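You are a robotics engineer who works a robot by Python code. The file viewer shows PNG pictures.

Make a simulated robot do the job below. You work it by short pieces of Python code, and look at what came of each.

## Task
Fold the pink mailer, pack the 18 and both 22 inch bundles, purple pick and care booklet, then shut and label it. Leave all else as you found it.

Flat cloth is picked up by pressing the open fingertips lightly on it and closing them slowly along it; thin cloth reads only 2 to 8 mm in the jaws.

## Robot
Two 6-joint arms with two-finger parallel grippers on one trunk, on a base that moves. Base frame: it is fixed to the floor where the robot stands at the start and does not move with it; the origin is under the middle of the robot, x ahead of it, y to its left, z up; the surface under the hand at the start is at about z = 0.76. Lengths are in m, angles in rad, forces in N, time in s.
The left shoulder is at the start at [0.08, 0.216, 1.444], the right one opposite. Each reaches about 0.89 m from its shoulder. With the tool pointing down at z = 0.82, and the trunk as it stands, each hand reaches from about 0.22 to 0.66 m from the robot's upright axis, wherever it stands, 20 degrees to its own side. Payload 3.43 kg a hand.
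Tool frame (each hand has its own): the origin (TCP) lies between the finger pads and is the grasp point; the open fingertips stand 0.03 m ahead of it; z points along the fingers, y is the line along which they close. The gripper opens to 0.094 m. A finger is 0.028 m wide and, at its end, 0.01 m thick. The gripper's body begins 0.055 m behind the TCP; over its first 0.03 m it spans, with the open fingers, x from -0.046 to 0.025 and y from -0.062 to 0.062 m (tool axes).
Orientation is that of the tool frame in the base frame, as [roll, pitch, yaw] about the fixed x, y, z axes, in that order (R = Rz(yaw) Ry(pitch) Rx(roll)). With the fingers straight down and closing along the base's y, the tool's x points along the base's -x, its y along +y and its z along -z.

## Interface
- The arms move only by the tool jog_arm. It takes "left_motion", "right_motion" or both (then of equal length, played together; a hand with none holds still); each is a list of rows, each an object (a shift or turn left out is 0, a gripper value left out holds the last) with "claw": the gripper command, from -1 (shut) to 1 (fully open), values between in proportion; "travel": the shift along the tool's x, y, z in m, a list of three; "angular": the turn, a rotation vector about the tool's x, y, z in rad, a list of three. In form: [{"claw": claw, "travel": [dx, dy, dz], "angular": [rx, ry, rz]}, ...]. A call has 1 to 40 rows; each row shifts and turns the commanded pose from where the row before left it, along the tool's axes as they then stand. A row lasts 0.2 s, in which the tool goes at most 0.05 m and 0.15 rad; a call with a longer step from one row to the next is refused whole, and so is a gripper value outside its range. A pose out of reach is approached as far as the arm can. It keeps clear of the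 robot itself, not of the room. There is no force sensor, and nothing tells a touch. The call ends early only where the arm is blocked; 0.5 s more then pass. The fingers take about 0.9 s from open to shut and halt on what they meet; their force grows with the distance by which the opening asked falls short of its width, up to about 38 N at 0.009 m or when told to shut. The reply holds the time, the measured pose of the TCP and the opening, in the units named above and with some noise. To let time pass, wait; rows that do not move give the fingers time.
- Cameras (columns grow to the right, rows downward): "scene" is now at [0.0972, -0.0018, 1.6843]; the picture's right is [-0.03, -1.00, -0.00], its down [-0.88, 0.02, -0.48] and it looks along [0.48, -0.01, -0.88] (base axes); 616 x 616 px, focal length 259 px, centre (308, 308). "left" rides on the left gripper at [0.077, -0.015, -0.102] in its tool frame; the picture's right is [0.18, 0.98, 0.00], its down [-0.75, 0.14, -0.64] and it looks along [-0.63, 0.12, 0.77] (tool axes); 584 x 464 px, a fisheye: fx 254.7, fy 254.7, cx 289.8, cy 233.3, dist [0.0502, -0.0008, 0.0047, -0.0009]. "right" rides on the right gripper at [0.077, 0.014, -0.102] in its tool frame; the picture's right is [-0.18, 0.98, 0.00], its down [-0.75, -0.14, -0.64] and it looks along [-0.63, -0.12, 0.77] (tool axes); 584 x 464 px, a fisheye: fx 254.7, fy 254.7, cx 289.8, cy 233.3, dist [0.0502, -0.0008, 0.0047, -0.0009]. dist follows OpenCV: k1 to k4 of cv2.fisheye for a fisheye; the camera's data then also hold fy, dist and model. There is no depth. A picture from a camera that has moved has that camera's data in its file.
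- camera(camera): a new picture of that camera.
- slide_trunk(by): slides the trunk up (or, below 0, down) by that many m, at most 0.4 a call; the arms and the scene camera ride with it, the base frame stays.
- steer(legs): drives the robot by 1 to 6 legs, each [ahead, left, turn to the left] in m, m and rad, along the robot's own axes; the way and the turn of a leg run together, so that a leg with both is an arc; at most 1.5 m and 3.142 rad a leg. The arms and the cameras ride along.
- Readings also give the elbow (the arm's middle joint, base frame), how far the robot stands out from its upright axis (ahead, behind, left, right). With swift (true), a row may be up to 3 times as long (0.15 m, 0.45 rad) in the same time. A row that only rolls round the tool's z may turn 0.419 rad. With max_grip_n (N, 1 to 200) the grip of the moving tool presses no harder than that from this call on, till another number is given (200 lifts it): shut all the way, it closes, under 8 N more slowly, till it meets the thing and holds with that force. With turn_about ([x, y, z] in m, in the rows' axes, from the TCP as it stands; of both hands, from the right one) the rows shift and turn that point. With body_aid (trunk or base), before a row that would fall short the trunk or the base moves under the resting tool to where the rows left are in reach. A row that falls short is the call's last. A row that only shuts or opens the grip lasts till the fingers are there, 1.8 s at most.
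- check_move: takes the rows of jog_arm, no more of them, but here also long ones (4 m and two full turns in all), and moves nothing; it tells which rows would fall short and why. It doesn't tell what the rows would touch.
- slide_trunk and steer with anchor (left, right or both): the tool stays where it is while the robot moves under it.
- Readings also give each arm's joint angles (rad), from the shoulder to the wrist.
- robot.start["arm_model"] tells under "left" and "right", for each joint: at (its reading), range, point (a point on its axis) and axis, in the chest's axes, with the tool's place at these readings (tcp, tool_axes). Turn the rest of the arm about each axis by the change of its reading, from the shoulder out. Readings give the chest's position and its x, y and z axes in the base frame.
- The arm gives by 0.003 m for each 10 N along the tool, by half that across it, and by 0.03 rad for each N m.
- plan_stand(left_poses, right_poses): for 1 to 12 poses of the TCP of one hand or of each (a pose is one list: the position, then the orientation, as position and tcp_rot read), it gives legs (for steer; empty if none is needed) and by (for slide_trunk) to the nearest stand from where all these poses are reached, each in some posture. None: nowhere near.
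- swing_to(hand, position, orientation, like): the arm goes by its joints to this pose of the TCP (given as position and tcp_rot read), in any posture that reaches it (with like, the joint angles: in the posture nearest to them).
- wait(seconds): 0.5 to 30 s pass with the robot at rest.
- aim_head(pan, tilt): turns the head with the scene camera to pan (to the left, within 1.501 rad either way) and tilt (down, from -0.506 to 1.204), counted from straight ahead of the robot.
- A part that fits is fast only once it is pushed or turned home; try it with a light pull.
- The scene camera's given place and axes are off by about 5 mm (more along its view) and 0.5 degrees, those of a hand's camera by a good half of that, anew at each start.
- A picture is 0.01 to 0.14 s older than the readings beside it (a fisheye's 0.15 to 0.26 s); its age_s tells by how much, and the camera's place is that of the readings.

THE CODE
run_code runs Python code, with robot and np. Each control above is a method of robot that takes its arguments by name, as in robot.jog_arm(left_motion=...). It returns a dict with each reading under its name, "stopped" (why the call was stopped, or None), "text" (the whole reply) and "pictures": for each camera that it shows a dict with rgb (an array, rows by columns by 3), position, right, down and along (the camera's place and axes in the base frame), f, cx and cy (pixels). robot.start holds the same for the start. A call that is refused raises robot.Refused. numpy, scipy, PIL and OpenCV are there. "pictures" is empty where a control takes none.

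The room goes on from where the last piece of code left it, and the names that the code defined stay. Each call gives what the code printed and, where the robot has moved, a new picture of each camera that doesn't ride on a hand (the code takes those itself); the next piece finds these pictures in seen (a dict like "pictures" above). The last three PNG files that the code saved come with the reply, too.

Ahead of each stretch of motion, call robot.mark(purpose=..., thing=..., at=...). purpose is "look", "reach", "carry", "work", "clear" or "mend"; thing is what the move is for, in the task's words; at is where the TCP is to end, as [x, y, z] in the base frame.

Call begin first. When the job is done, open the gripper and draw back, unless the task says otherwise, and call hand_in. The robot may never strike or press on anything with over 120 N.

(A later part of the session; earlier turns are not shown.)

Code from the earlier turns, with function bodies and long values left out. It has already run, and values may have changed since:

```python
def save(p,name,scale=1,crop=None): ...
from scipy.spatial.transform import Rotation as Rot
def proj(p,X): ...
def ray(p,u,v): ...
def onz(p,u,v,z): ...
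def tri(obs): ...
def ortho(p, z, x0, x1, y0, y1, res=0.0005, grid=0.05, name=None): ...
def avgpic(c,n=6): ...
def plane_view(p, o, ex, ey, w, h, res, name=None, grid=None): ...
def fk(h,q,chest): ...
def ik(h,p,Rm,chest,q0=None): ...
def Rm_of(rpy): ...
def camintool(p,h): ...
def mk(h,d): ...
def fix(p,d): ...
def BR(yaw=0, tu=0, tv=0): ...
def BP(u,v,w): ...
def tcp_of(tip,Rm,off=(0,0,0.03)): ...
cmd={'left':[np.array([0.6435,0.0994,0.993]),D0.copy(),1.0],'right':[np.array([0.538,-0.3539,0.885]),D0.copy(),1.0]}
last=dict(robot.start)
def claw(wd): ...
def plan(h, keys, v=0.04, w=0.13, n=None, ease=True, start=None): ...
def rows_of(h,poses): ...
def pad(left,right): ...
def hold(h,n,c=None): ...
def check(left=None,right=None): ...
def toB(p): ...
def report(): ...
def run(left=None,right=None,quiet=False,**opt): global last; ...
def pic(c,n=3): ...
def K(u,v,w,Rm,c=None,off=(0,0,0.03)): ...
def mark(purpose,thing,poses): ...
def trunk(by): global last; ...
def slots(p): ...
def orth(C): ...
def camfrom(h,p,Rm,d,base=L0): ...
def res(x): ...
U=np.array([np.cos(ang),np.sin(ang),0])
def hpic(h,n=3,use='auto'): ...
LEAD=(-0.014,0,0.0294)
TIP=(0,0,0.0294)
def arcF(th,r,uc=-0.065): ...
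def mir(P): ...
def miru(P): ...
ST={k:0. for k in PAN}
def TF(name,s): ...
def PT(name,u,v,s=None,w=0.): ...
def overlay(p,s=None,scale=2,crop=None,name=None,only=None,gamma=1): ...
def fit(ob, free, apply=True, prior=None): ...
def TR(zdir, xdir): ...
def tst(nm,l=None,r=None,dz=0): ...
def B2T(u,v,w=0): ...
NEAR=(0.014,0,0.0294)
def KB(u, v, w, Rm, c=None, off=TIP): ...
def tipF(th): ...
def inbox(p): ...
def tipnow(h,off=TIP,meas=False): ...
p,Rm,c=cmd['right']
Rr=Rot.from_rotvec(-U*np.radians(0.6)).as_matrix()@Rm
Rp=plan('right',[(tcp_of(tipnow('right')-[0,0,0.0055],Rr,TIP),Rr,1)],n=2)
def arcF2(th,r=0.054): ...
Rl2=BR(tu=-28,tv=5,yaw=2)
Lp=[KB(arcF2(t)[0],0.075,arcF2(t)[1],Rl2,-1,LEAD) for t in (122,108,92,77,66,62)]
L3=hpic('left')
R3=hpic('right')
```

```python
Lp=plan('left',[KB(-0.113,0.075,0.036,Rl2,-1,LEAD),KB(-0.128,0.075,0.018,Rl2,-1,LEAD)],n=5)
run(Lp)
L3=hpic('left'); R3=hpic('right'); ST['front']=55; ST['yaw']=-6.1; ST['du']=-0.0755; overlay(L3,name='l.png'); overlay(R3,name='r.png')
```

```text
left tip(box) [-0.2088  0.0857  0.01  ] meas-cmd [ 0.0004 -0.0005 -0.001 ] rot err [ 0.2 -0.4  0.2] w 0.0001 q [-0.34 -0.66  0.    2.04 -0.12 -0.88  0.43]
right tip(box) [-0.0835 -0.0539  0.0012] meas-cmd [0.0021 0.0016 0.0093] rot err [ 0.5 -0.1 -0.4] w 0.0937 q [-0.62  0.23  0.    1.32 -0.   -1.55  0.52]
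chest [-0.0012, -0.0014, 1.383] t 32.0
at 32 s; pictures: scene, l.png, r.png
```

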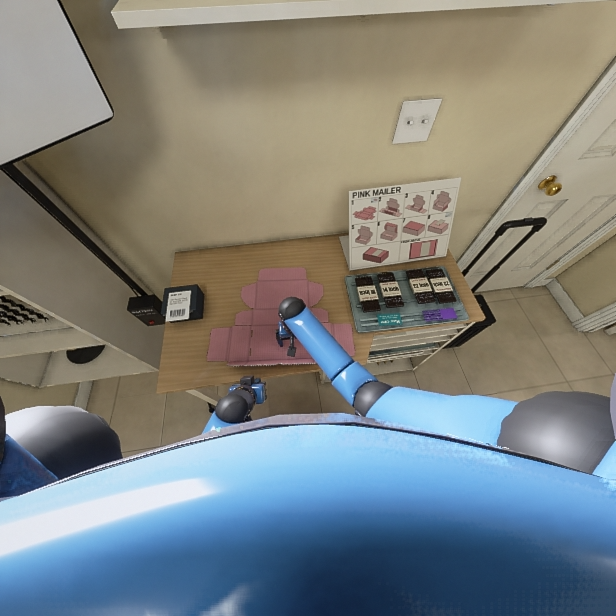

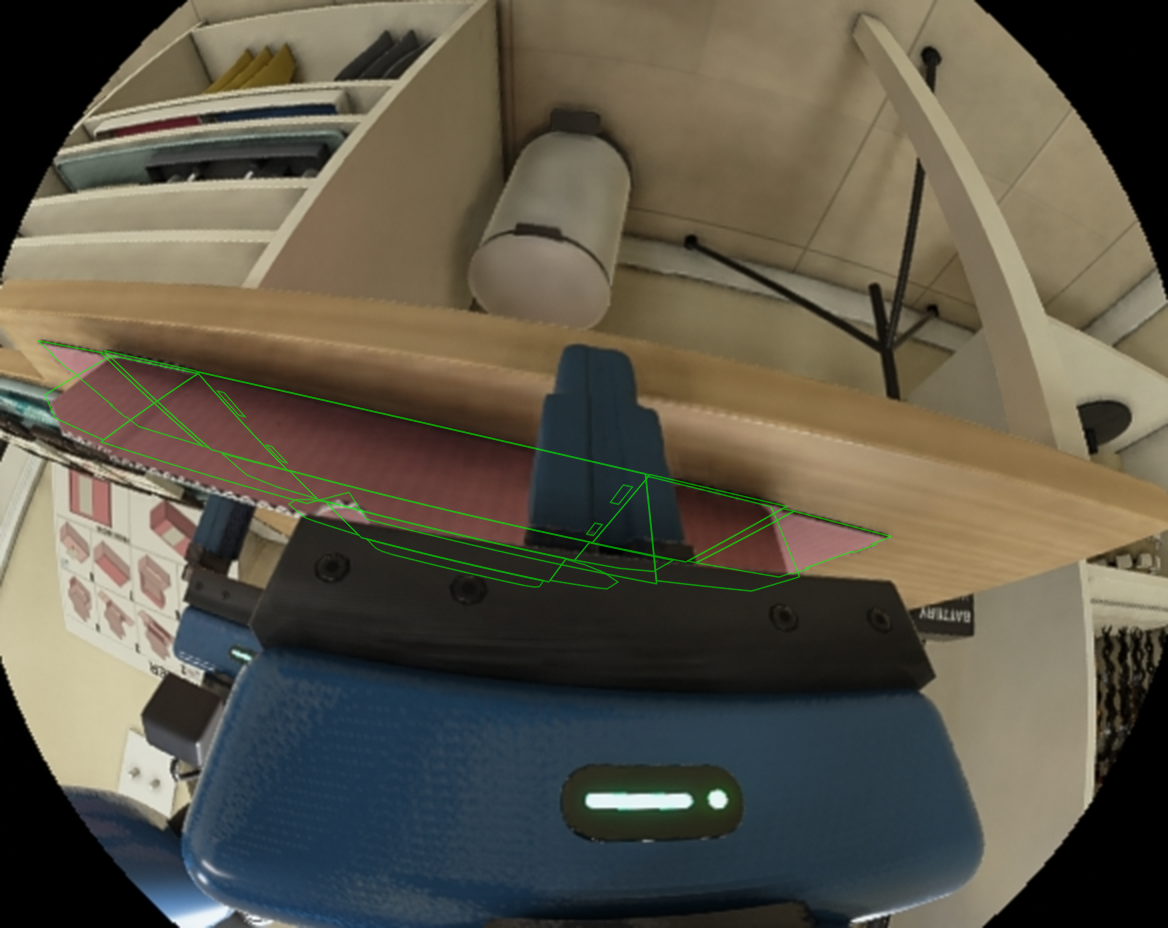

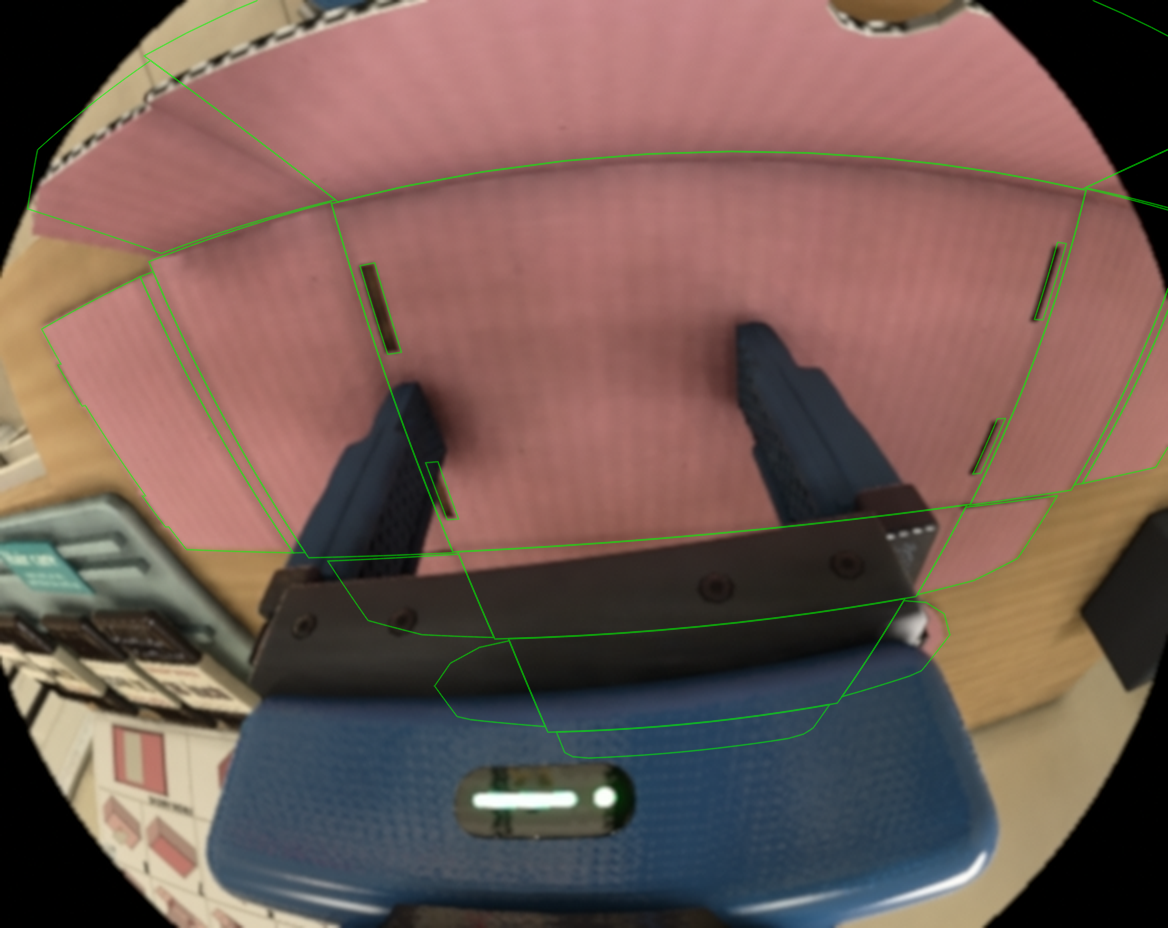

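```python
ST['front']=61
Rp=plan('right',[KB(0.0,-0.055,0.008,BR(yaw=4),1),KB(0.028,-0.054,0.008,BR(tv=0.6),1),KB(0.030,-0.054,-0.006,BR(tv=0.6),1)],n=7)
def foldF(th,v=0.085):
    lean=-28 if th<152 else -(180-th)
    return KB(arcF2(th)[0],v,arcF2(th)[1],BR(tu=lean,tv=5*min(1,(180-th)/40)),-1,LEAD)
Lp=plan('left',[KB(-0.112,0.083,0.037,Rl2,-1,LEAD),foldF(58)],n=7)
Lp+=[foldF(t) for t in (70,85,100,115,129,141,151,158,164,168,170)]
print(check(Lp,Rp))
mark('work','pink mailer front wall',Lp)
run(Lp,Rp)
L3=hpic('left'); R3=hpic('right'); ST['front']=170; overlay(L3,name='l.png'); overlay(R3,name='r.png')
```

```text
every row is in reach
left tip(box) [-0.0951  0.0872  0.0152] meas-cmd [-0.001   0.0009  0.0073] rot err [ 0.1 -0.9  0.2] w 0.0001 q [-0.12 -0.19  0.    1.83 -0.   -1.45  0.14]
right tip(box) [-0.0519 -0.057   0.001 ] meas-cmd [-0.0007  0.0008  0.0076] rot err [ 0.5 -0.3 -0. ] w 0.0938 q [-0.58  0.32  0.    1.19 -0.   -1.51  0.57]
chest [-0.0029, -0.0004, 1.3837] t 35.9
at 36 s; pictures: scene, l.png, r.png
```

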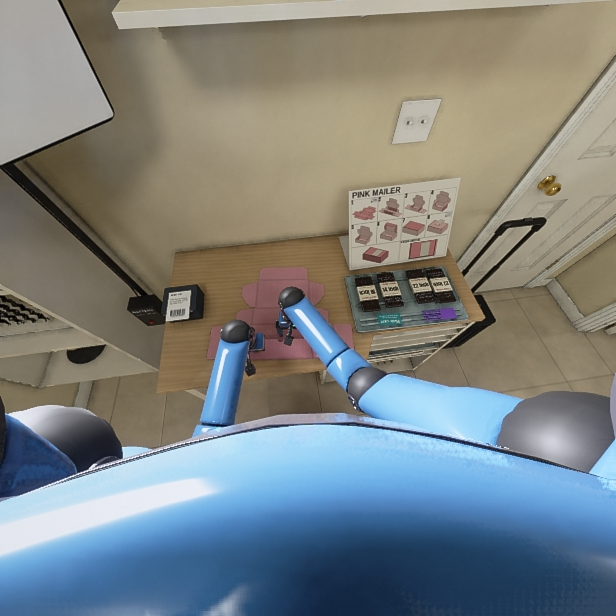

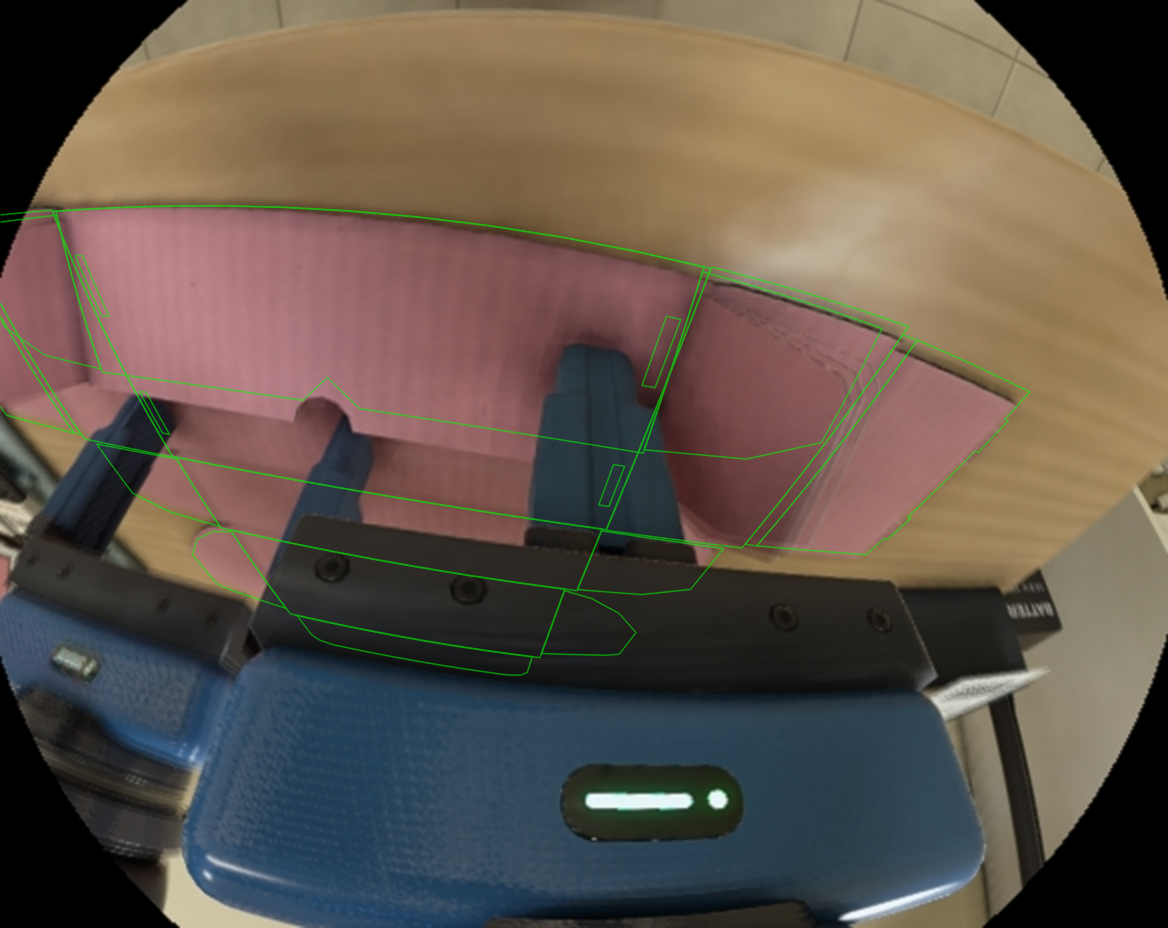

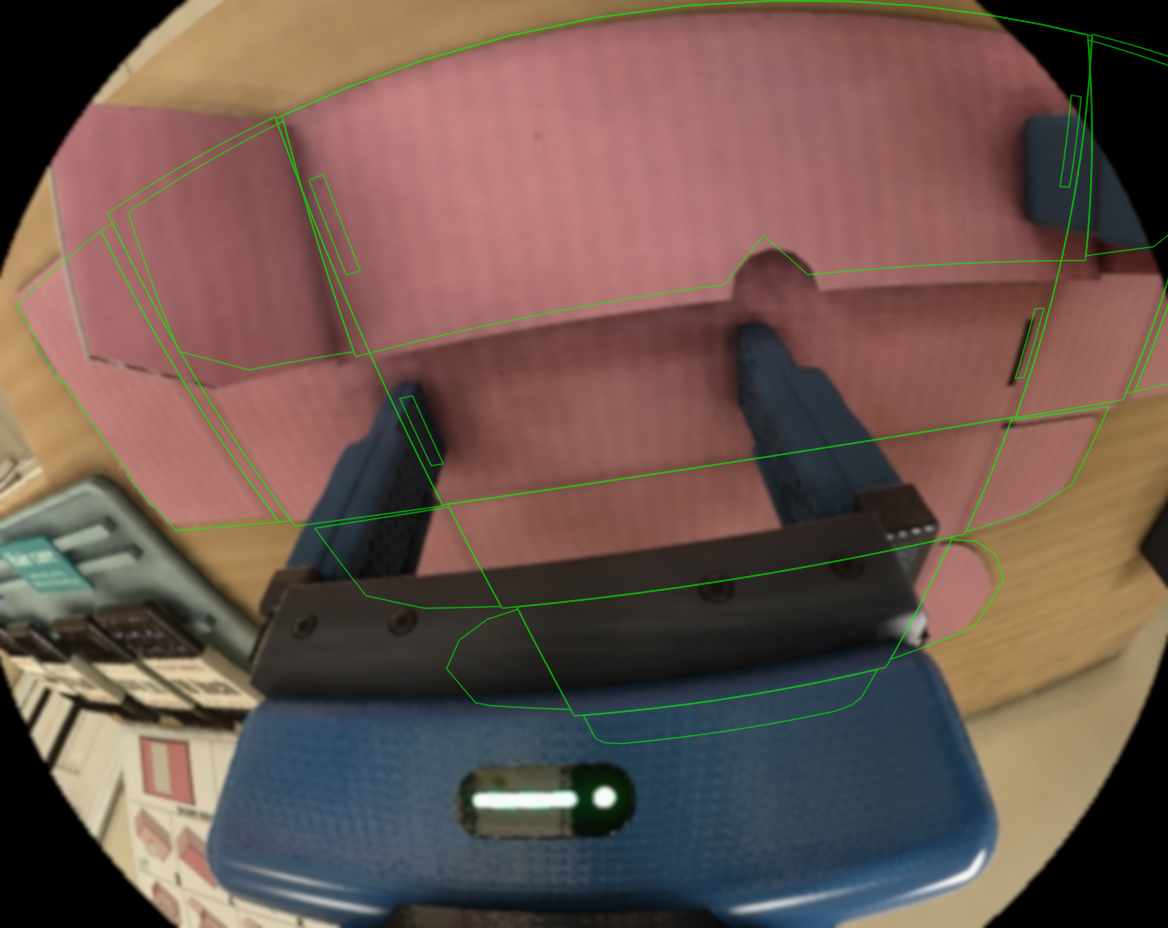

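```python
fit([(R3,'base',.035,.1067,511,176.5),(R3,'iR',-.061,-.2535,7,147),(L3,'iL',-.061,.2535,508,202),(R3,'front',-.135,-.011,366,150),(R3,'front',-.135,.011,409,145),(R3,'front',-.135,.11,549.5,139.5),(L3,'front',-.135,-.011,147,211),(R3,'eFR',-.117,-.172,44.5,178)],['du','dv','yaw','front','eFR'])
Lp=[foldF(t) for t in (165,157,146,132,117,102,88,77,72)]
mark('clear','pink mailer front wall',Lp)
run(Lp)
L3=hpic('left'); R3=hpic('right'); ST['front']=80;ST['eFR']=0; overlay(L3,name='l.png'); overlay(R3,name='r.png')
```

```text
{'du': -0.0739, 'dv': -0.0023, 'yaw': -7.8005, 'front': 161.4537, 'eFR': -30.3966} res [ 0.1  1.9 -1.7 -1.2  0.1  2.3 -0.3 -2.4  1.1 -1.3  2.5  0.9 -2.6 -2.2
  0.9  4.5]
left tip(box) [-0.1575  0.0967  0.0432] meas-cmd [ 0.0017  0.0016 -0.0006] rot err [-0.1  0.  -0.1] w 0.0001 q [-0.1  -0.56  0.    2.1   0.06 -1.05  0.04]
right tip(box) [-0.0519 -0.0567  0.0009] meas-cmd [-0.0005  0.0011  0.0075] rot err [ 0.5  0.  -0. ] w 0.0938 q [-0.58  0.32  0.    1.19 -0.   -1.52  0.57]
chest [-0.0024, -0.0001, 1.3836] t 38.4
at 38 s; pictures: scene, l.png, r.png
```

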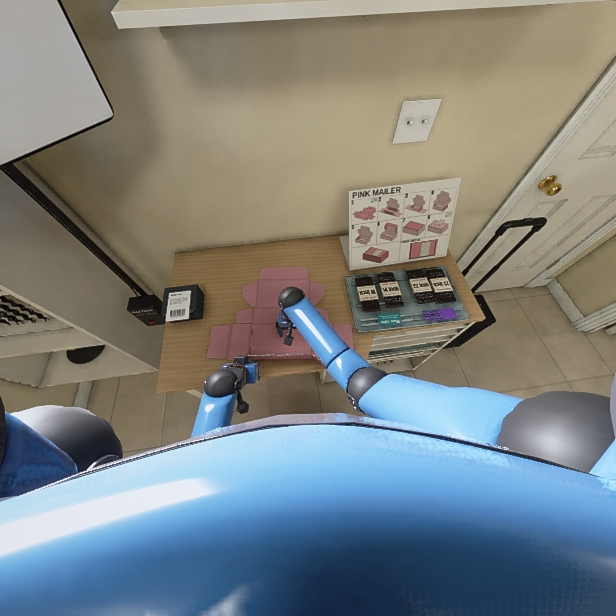

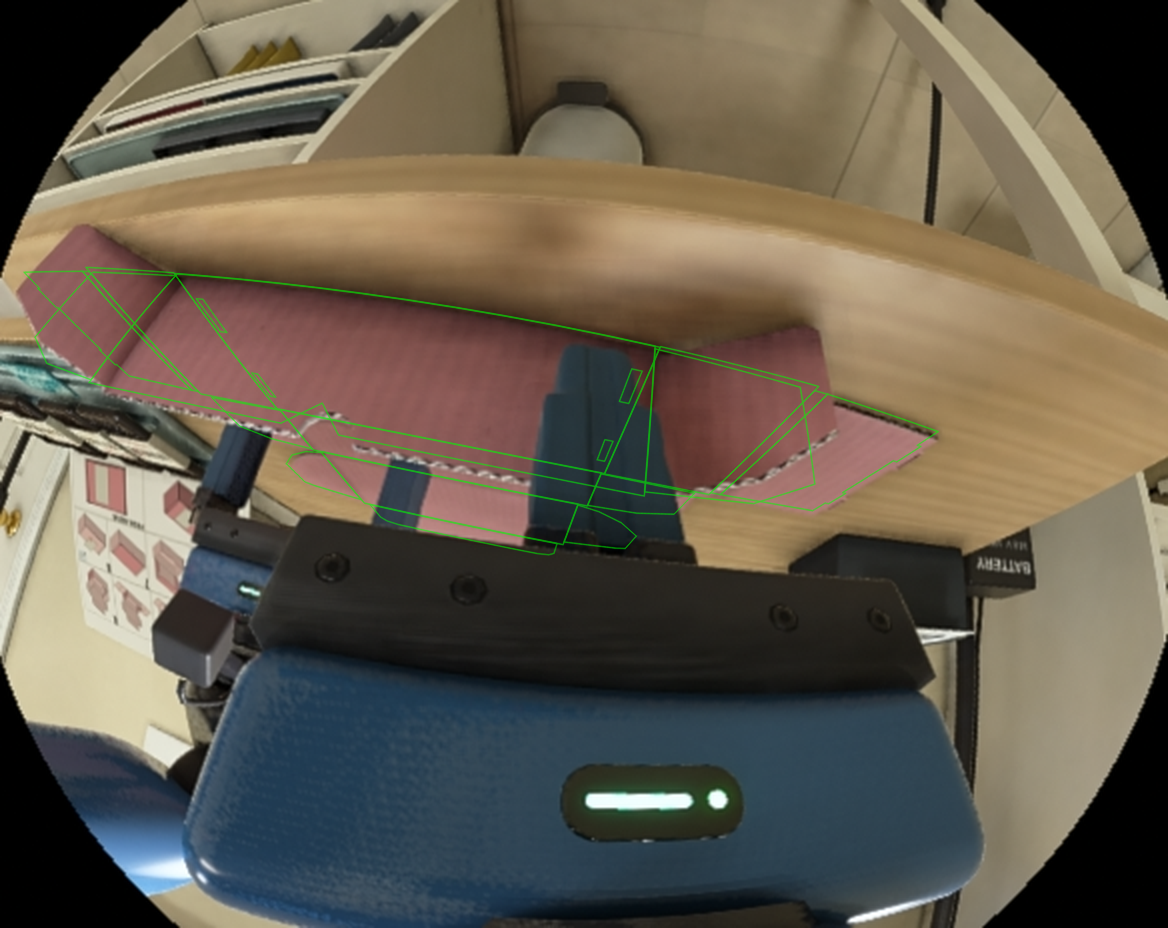

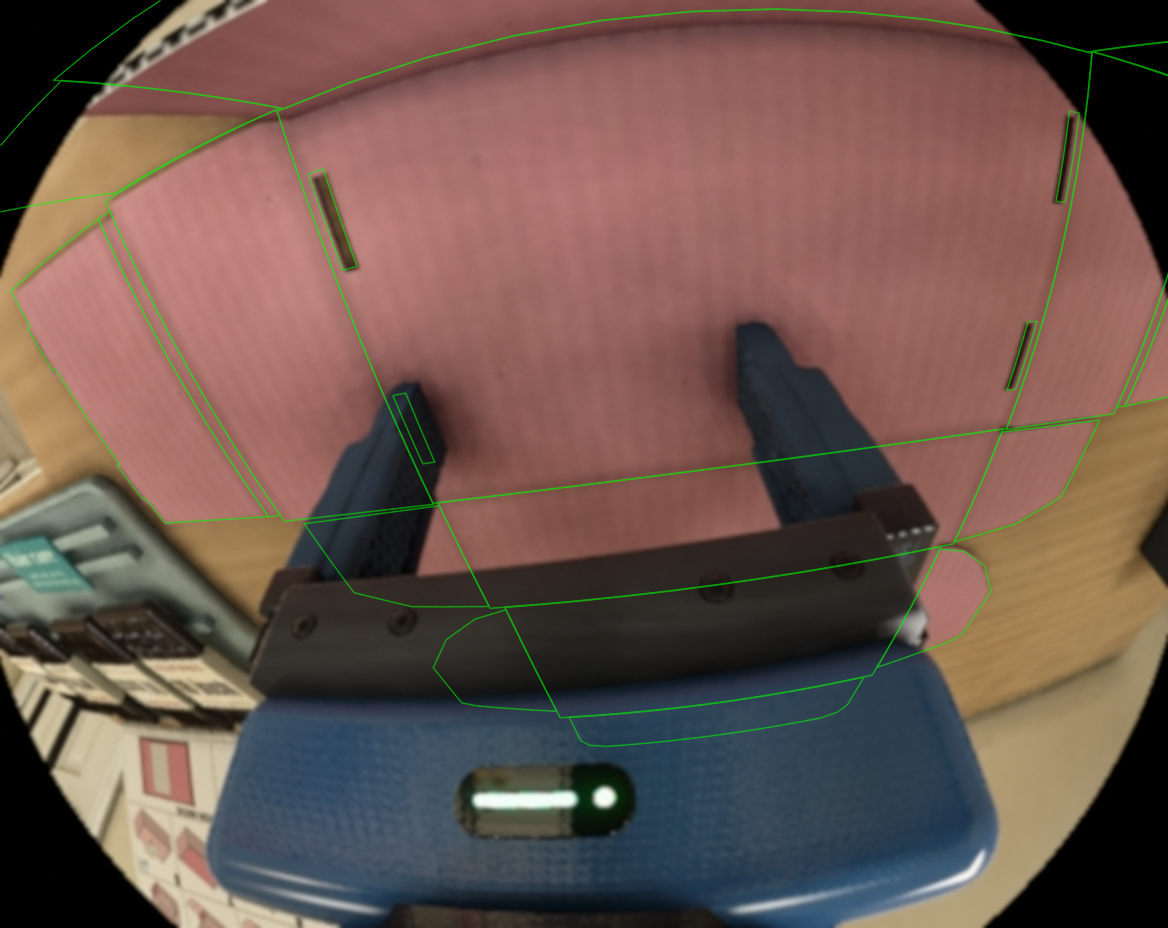

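```python
fit([(L3,'front',-.135,-.011,148.5,218),(L3,'front',-.135,.011,176,224),(L3,'front',-.135,-.11,51,194),(L3,'eFR',-.0705,-.172,42,112),(L3,'eFR',-.117,-.172,9,147),(L3,'eFL',-.0705,.172,408,162),(L3,'eFL',-.117,.172,418,218)],['front','eFL','eFR'])
overlay(L3,name='l.png'); save(L3,'l1.png',6,(300,140,480,270)); save(R3,'r1.png',5,(0,0,240,160))
```

```text
{'front': 85.8686, 'eFL': -34.9282, 'eFR': -31.8502} res [-4.6 -0.8 -4.  -0.8 -1.9  2.4 -6.5  0.4 -4.4  2.9  1.  -0.1 -1.   0.1]
at 38 s; pictures: l.png, l1.png, r1.png
```

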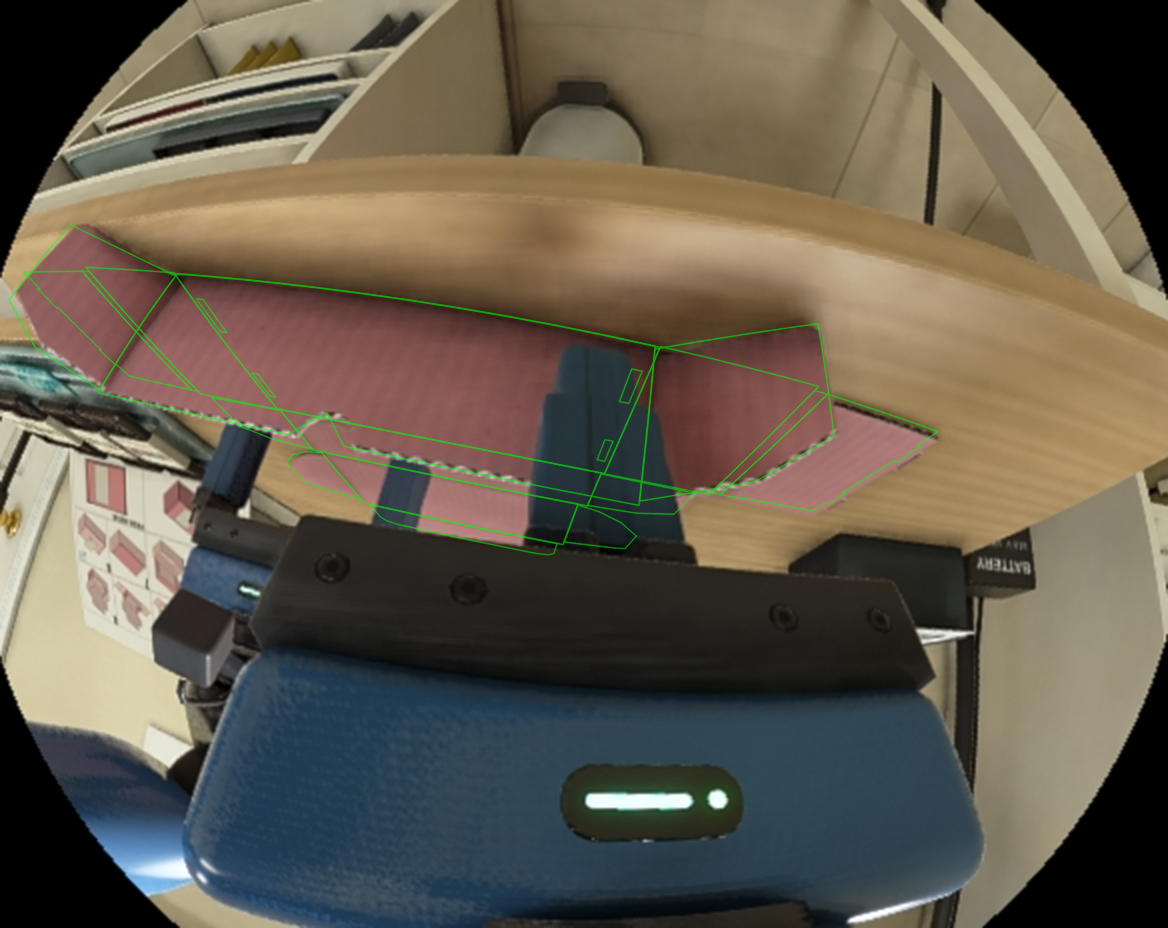

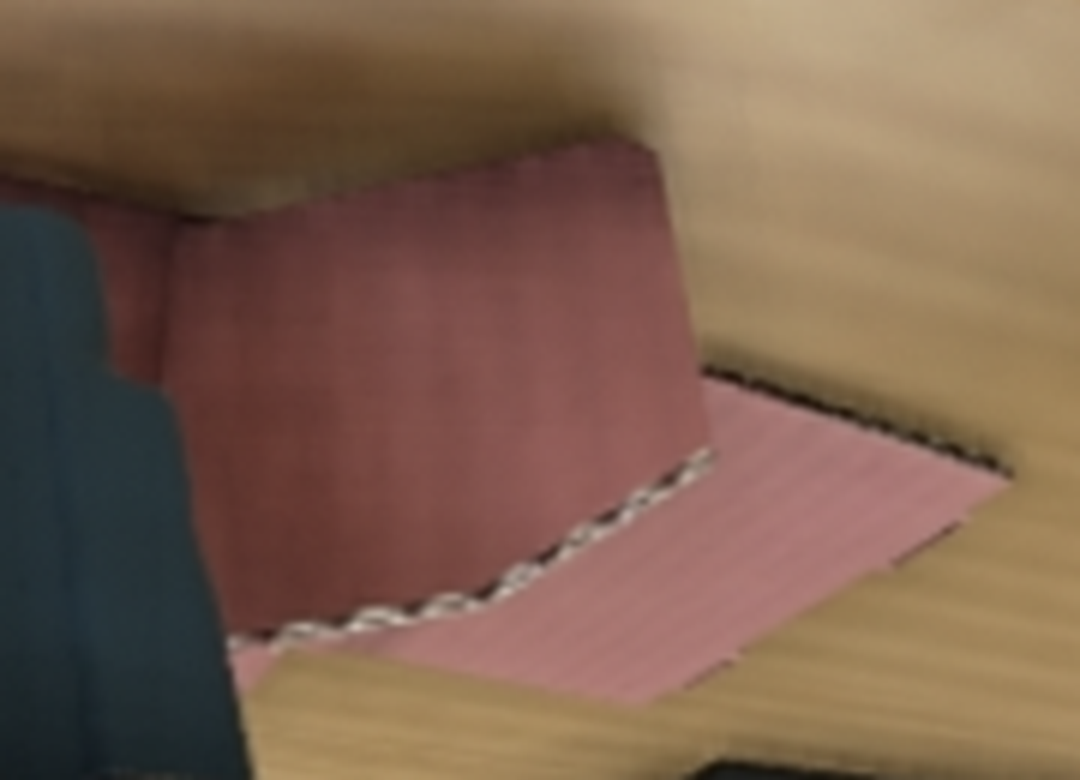

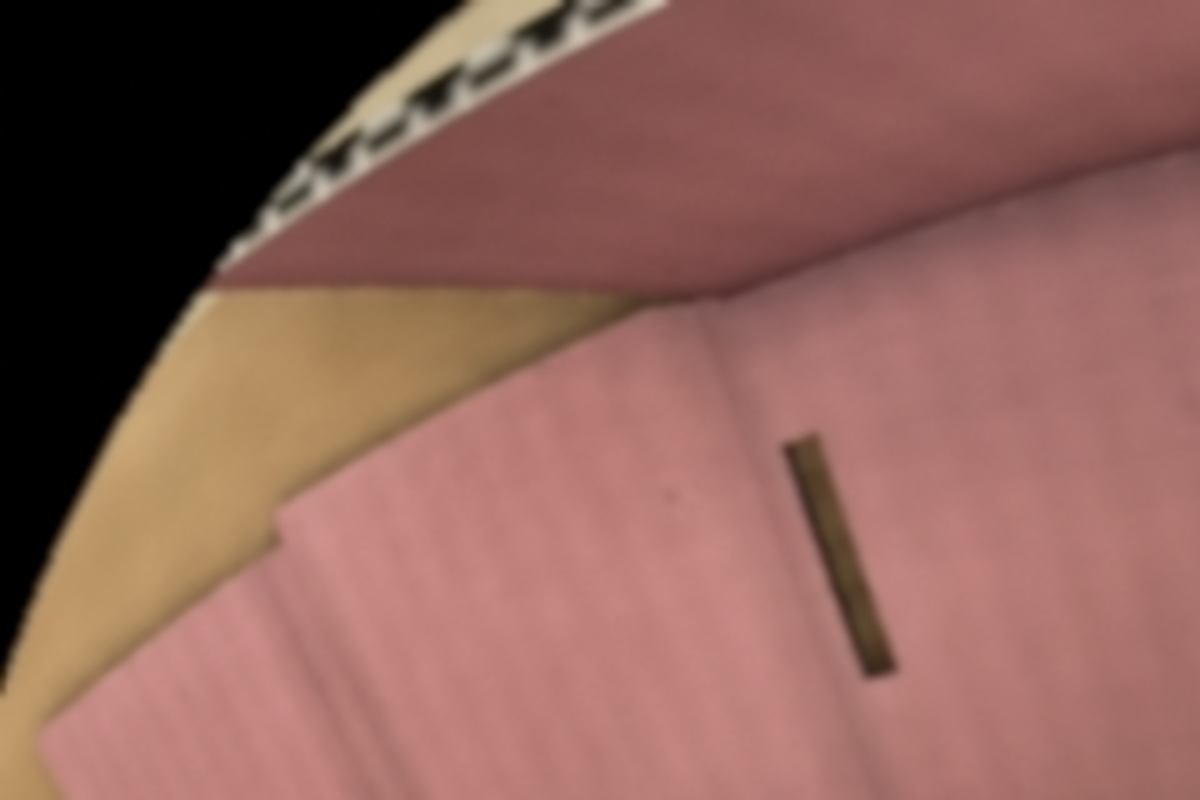

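```python
def RS(inc,side=-1,yawd=0):
    # tool pointing inward from the given side, camera up
    c,s=np.cos(np.radians(inc)),np.sin(np.radians(inc)); y=np.radians(yawd)
    return TR((c*np.sin(y),-side*c*np.cos(y),-s),(0,0,1))
print(np.round(RS(20).T@U,2))
FF=(0,-0.052,0.0294) if RS(20)[:,1]@U>0 else (0,0.052,0.0294)
print(FF)
rk=K(-0.025,-0.19,0.045,RS(20),1,FF)
tst('drag end',K(-0.242,0,0.002,BR(),1,NEAR),rk)
tst('seesaw',K(-0.237,0,-0.021,BR(tu=-32),1,NEAR),K(-0.025,-0.088,0.045,RS(20),1,FF))
tst('pin',K(-0.177,-0.03,0,BR(),1),K(-0.06,-0.088,0.06,RS(20),1,FF))
tst('pin lean',K(-0.191,-0.03,0,BR(tu=-30),1,NEAR),K(-0.155,-0.088,0.04,RS(20),1,FF))
tst('pin lean',K(-0.191,0.0,0,BR(tu=-30),1,NEAR),K(-0.155,-0.088,0.04,RS(20),1,FF))
```

```text
[-0.  1.  0.]
(0, -0.052, 0.0294)
drag end: left [-0.6  -0.29  0.    1.89  0.   -1.6   0.72] e=0.000  right [ 0.17  0.7   0.    0.22  1.12 -1.49  0.87] e=0.022  
      right hand would fall short: row 2 (row 2: the arm is stretched; short by 0.051 m and 0.506 rad; the last pose is in reach with the trunk moved by -0.15 m; with body_aid the robot looks for a place from which the rows are in reach)
seesaw: left [-1.07 -0.46  0.    1.84 -0.55 -1.21  1.35] e=0.000  right [-0.03  0.68  0.    0.22  1.24 -1.38  0.91] e=0.013  
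      right hand would fall short: row 2 (row 2: the arm is stretched; short by 0.024 m and 0.419 rad; the last pose is in reach with the trunk moved by -0.1 m; with body_aid the robot looks for a place from which the rows are in reach)
pin: left [-0.57 -0.13  0.    1.75  0.   -1.61  0.68] e=0.000  right [-0.02  0.45  0.    0.67  1.22 -1.5   1.11] e=0.000  
      every row is in reach
pin lean: left [-0.9  -0.34  0.    1.84 -0.47 -1.24  1.12] e=0.000  right [ 0.    0.13  0.    1.08  1.2  -1.55  1.19] e=0.000  
      every row is in reach
pin lean: left [-0.83 -0.41  0.    1.89 -0.45 -1.19  1.05] e=0.000  right [ 0.    0.13  0.    1.08  1.2  -1.55  1.19] e=0.000  
      every row is in reach
at 38 s; pictures: scene
```

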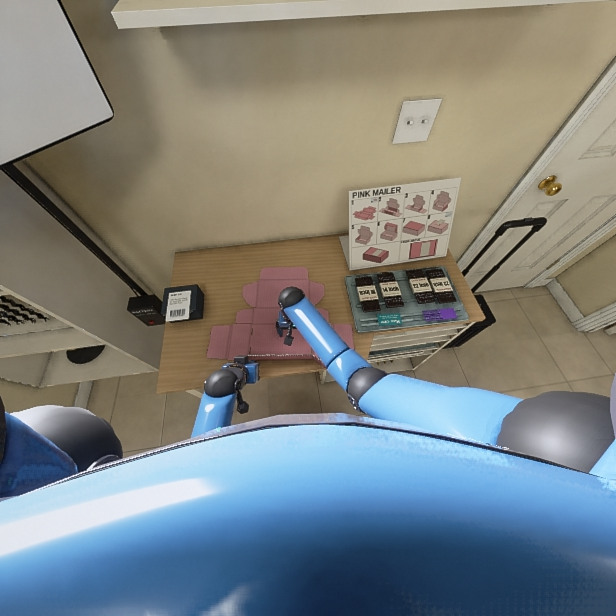

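```python
def tst(nm,l=None,r=None,dz=0,dx=0,dy=0):
    ch=np.array([0,0,last['chest position'][2]])+np.r_[np.array(last['robot x, y, heading'][:2])*(np.hypot(*last['robot x, y, heading'][:2])>0.01),0]; s=nm+': '; sh=np.array([-dx,-dy,-dz])
    for h,k in (('left',l),('right',r)):
        if k: q,e=ik(h,k[0]+sh,k[1],ch); s+='%s %s e=%.3f  '%(h,np.round(q,2),e)
    print(s)
    up=lambda h,k:[(cmd[h][0],cmd[h][1],1),(k[0]+sh,k[1],1)] if k else None
    print('     ',check(up('left',l),up('right',r))[:330].replace('\n',' | '))
for dz in (-0.04,-0.06):
    R_=RS(25)
    tst('drag end',K(-0.242,0,0.002,BR(),1,NEAR),K(-0.025,-0.19,0.04,R_,1,FF),dz)
    tst('seesaw',K(-0.237,0,-0.021,BR(tu=-32),1,NEAR),K(-0.025,-0.088,0.04,R_,1,FF),dz)
    tst('pin lean',K(-0.191,-0.03,0,BR(tu=-30),1,NEAR),K(-0.155,-0.088,0.04,R_,1,FF),dz)
```

```text
drag end: left [-0.6  -0.3   0.    2.02  0.   -1.72  0.72] e=0.000  right [ 0.16  0.63  0.    0.49  1.06 -1.61  1.05] e=0.000  
      every row is in reach
seesaw: left [-1.07 -0.49  0.    1.99 -0.53 -1.31  1.28] e=0.000  right [-0.04  0.51  0.    0.7   1.14 -1.49  1.22] e=0.000  
      every row is in reach
pin lean: left [-0.9  -0.36  0.    1.98 -0.45 -1.35  1.06] e=0.000  right [-0.02  0.05  0.    1.37  1.12 -1.6   1.39] e=0.000  
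      every row is in reach
drag end: left [-0.6  -0.29  0.    2.08  0.   -1.78  0.72] e=0.000  right [ 0.16  0.55  0.    0.7   1.07 -1.67  1.16] e=0.000  
      every row is in reach
seesaw: left [-1.07 -0.5   0.    2.05 -0.53 -1.36  1.25] e=0.000  right [-0.04  0.47  0.    0.84  1.13 -1.53  1.31] e=0.000  
      every row is in reach
pin lean: left [-0.9  -0.36  0.    2.04 -0.45 -1.41  1.03] e=0.000  right [-0.02  0.04  0.    1.45  1.13 -1.63  1.45] e=0.000  
      every row is in reach
at 38 s; pictures: scene
```

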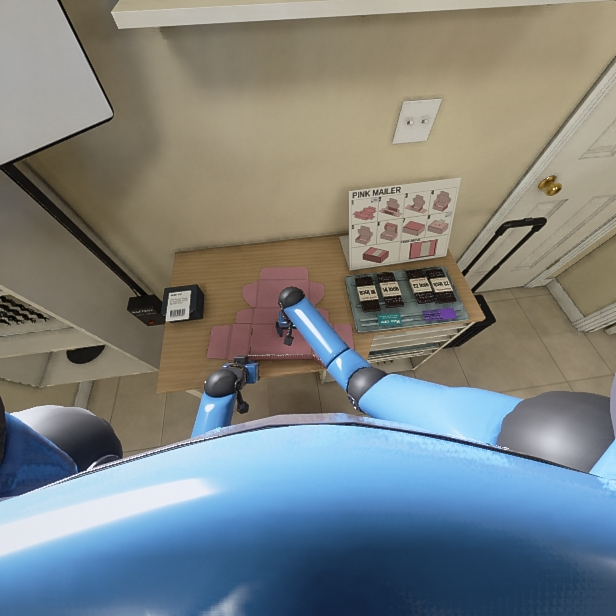

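```python
R25=RS(25); DZ=0.05
Rp=plan('right',[KB(0.032,-0.058,0.02,BR(),1),K(-0.005,-0.15,0.075,TR((0,0.45,-0.9),(-0.8,0.6,0.2)),1,TIP),K(-0.025,-0.195,0.04+DZ,R25,1,FF)],v=0.035,w=0.14)
Lp=plan('left',[KB(-0.09,0.085,0.078,BR(tu=-20,tv=3),-0.6,TIP),KB(-0.055,0.04,0.088,BR(tu=-6),0.6,TIP),K(-0.108,0.005,0.004+DZ,BR(),1,TIP)],n=len(Rp))
print(len(Rp),check(Lp,Rp))
mark('reach','pink mailer',Lp)
run(Lp,Rp,quiet=True)
trunk(-DZ)
L3=hpic('left'); R3=hpic('right'); overlay(L3,name='l.png'); overlay(R3,name='r.png')
```

```text
16 every row is in reach
trunk dz -0.0492999999999999 None
left tip(box) [-0.1079  0.0052  0.0019] meas-cmd [ 0.0001  0.0002 -0.0022] rot err [-0.1 -0.1 -0.2] w 0.0922 q [-0.36 -0.03  0.    1.8  -0.   -1.77  0.48]
right tip(box) [ 0.0268 -0.1935  0.0394] meas-cmd [-0.0003  0.001  -0.0009] rot err [-0.2  0.  -0.2] w 0.0937 q [ 0.16  0.59  0.    0.6   1.06 -1.65  1.11]
chest [0.0003, 0.0005, 1.3338] t 43.8
at 44 s; pictures: scene, l.png, r.png
```

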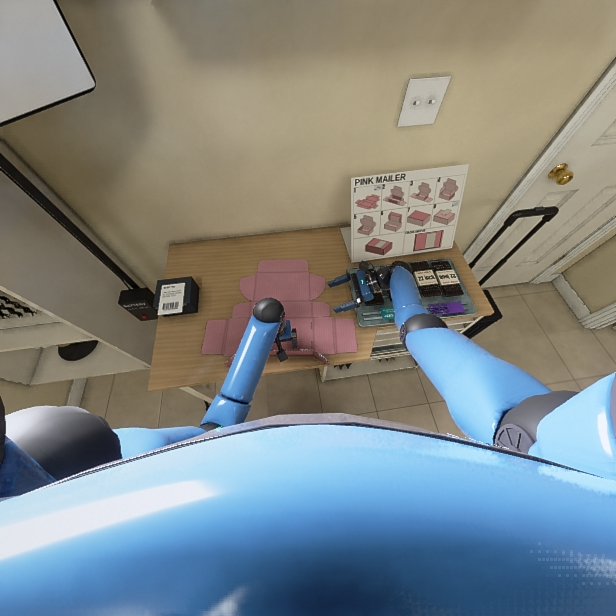

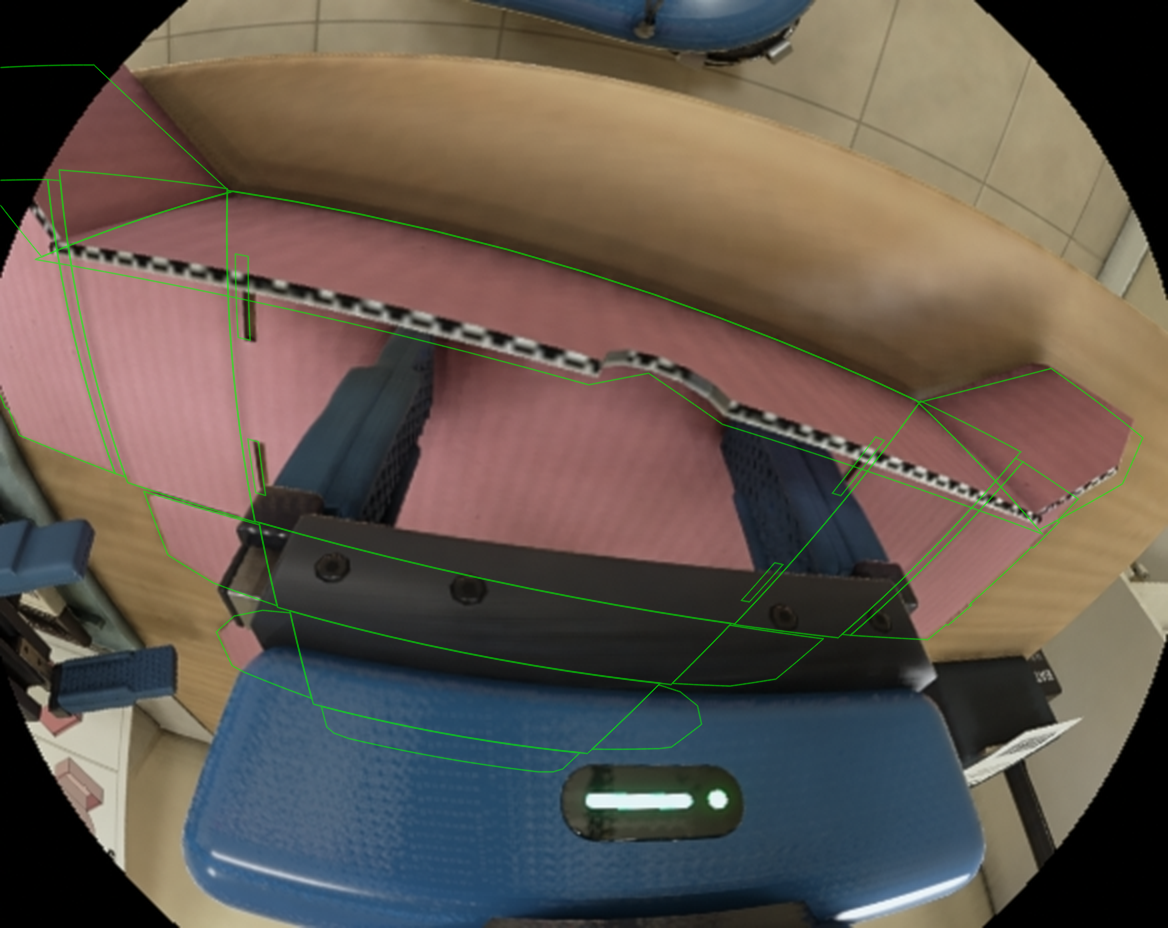

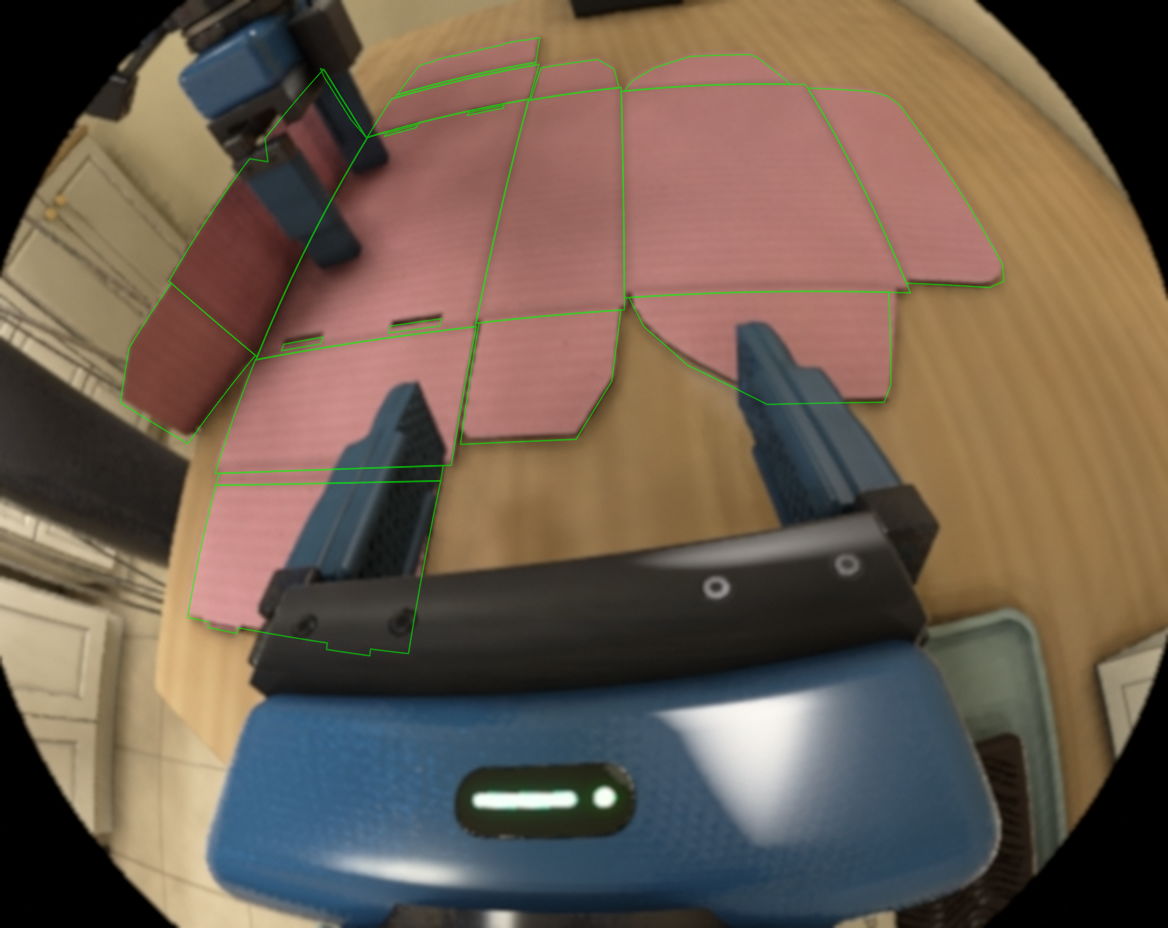

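```python
Lp=plan('left',[K(-0.2425,0.003,0.004,BR(),1,NEAR)],v=0.014)
mark('work','pink mailer',Lp)
run(Lp)
L3=hpic('left'); R3=hpic('right'); ST.update(du=-0.177,dv=0.005,yaw=0); overlay(L3,name='l.png'); overlay(R3,name='r.png')
```

```text
left tip(box) [-0.2276  0.002   0.0016] meas-cmd [ 0.0008 -0.001  -0.0018] rot err [ 0.  -0.1 -0. ] w 0.0922 q [-0.6  -0.3   0.    2.05 -0.   -1.75  0.71]
right tip(box) [ 0.0271 -0.1936  0.0393] meas-cmd [ 0.      0.0009 -0.001 ] rot err [-0.2 -0.  -0.2] w 0.0937 q [ 0.16  0.58  0.    0.61  1.06 -1.65  1.11]
chest [0.0005, 0.0006, 1.3337] t 46.3
at 46 s; pictures: scene, l.png, r.png
```

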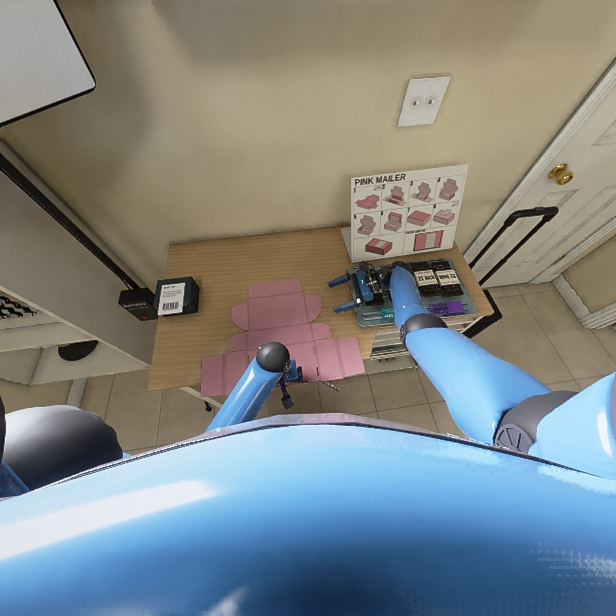

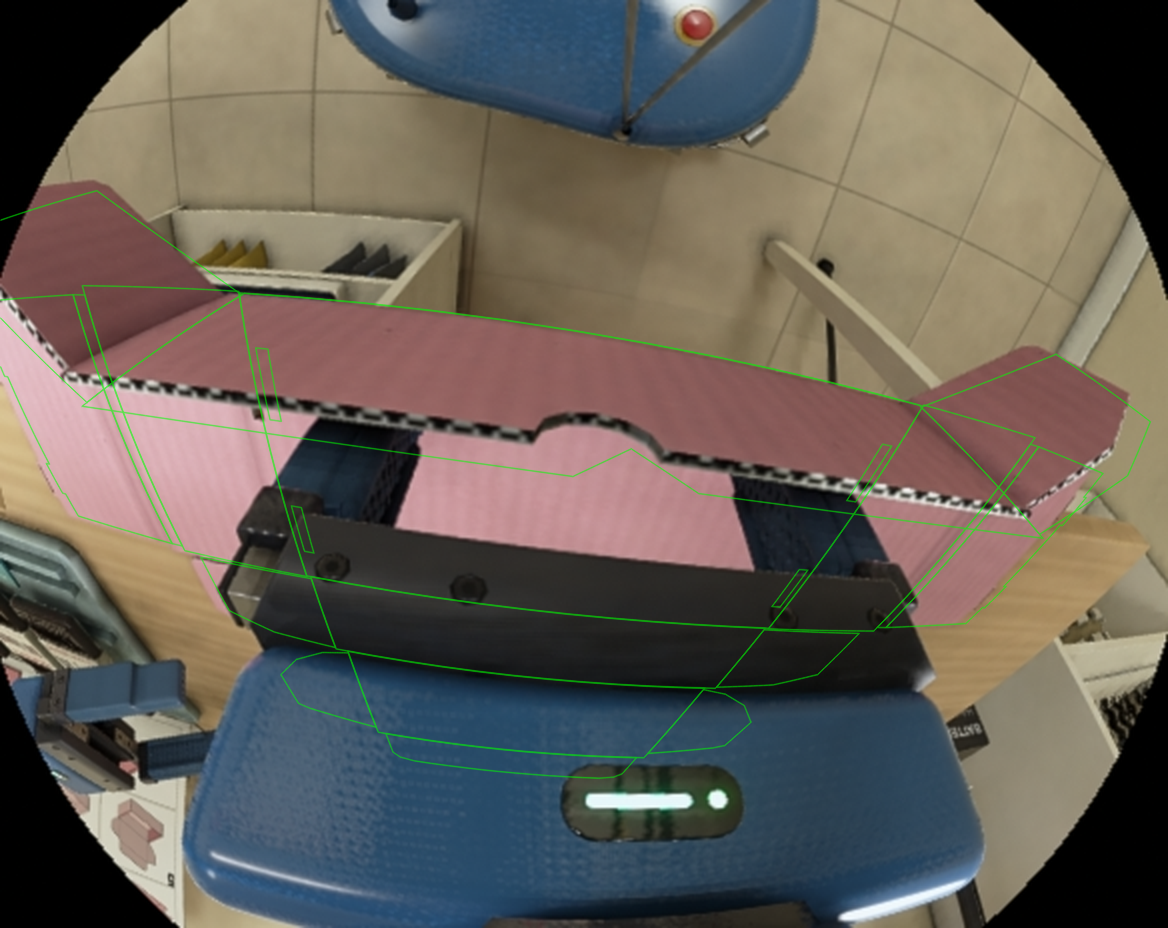

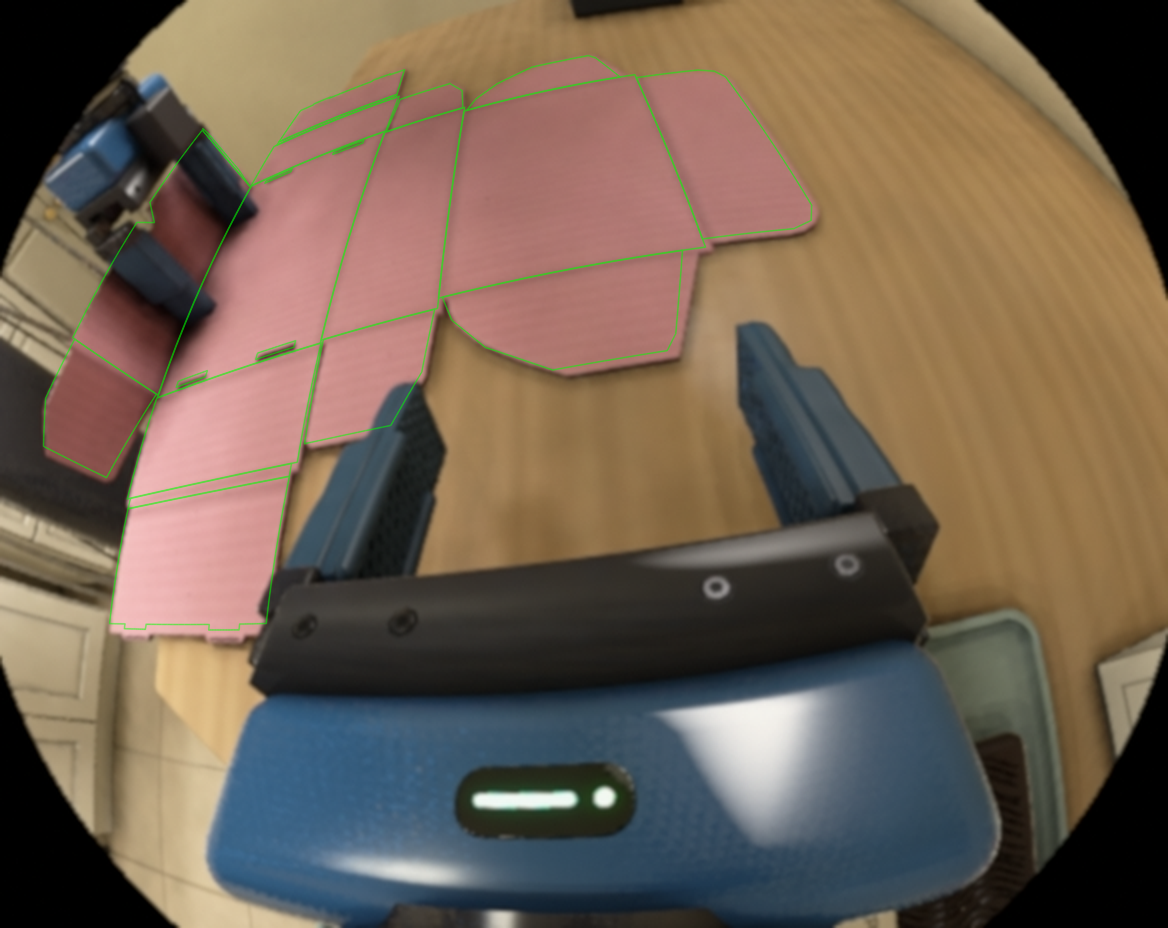

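```python
fit([(R3,'base',.035,-.1067,138.5,176),(R3,'base',-.035,-.1067,96.5,190.5),(R3,'base',.035,.1067,174,74),(R3,'iR',-.061,-.2535,55,316),(R3,'lid',.265,-.103,356,124.5),(L3,'front',-.135,-.011,267,219),(L3,'front',-.135,.011,332,229),(L3,'front',-.135,-.11,33,187),(L3,'front',-.135,.11,513,257),(L3,'eFR',-.0705,-.172,50,90),(L3,'eFL',-.0705,.172,518,172),(L3,'eFL',-.117,.172,564,196),(R3,'eFR',-.0705,-.172,54,239),(R3,'eFR',-.117,-.172,22,225)],['du','dv','yaw','front','eFL','eFR'])
overlay(L3,name='l.png'); save(R3,'r1.png',7,(10,150,170,270))
```

```text
{'du': -0.1731, 'dv': -0.0018, 'yaw': 0.1629, 'front': 78.0485, 'eFL': -37.3754, 'eFR': -39.9734} res [ 0.6  3.  -0.1  2.9  1.1  1.   1.1  2.3  2.7  2.7  0.7  1.4  2.2  0.9
 -4.8  2.6  6.7  1.4  2.4 -0.6 -1.8  0.5  3.4 -0.   1.6  3.3  0.9  3.4]
at 46 s; pictures: l.png, r1.png
```

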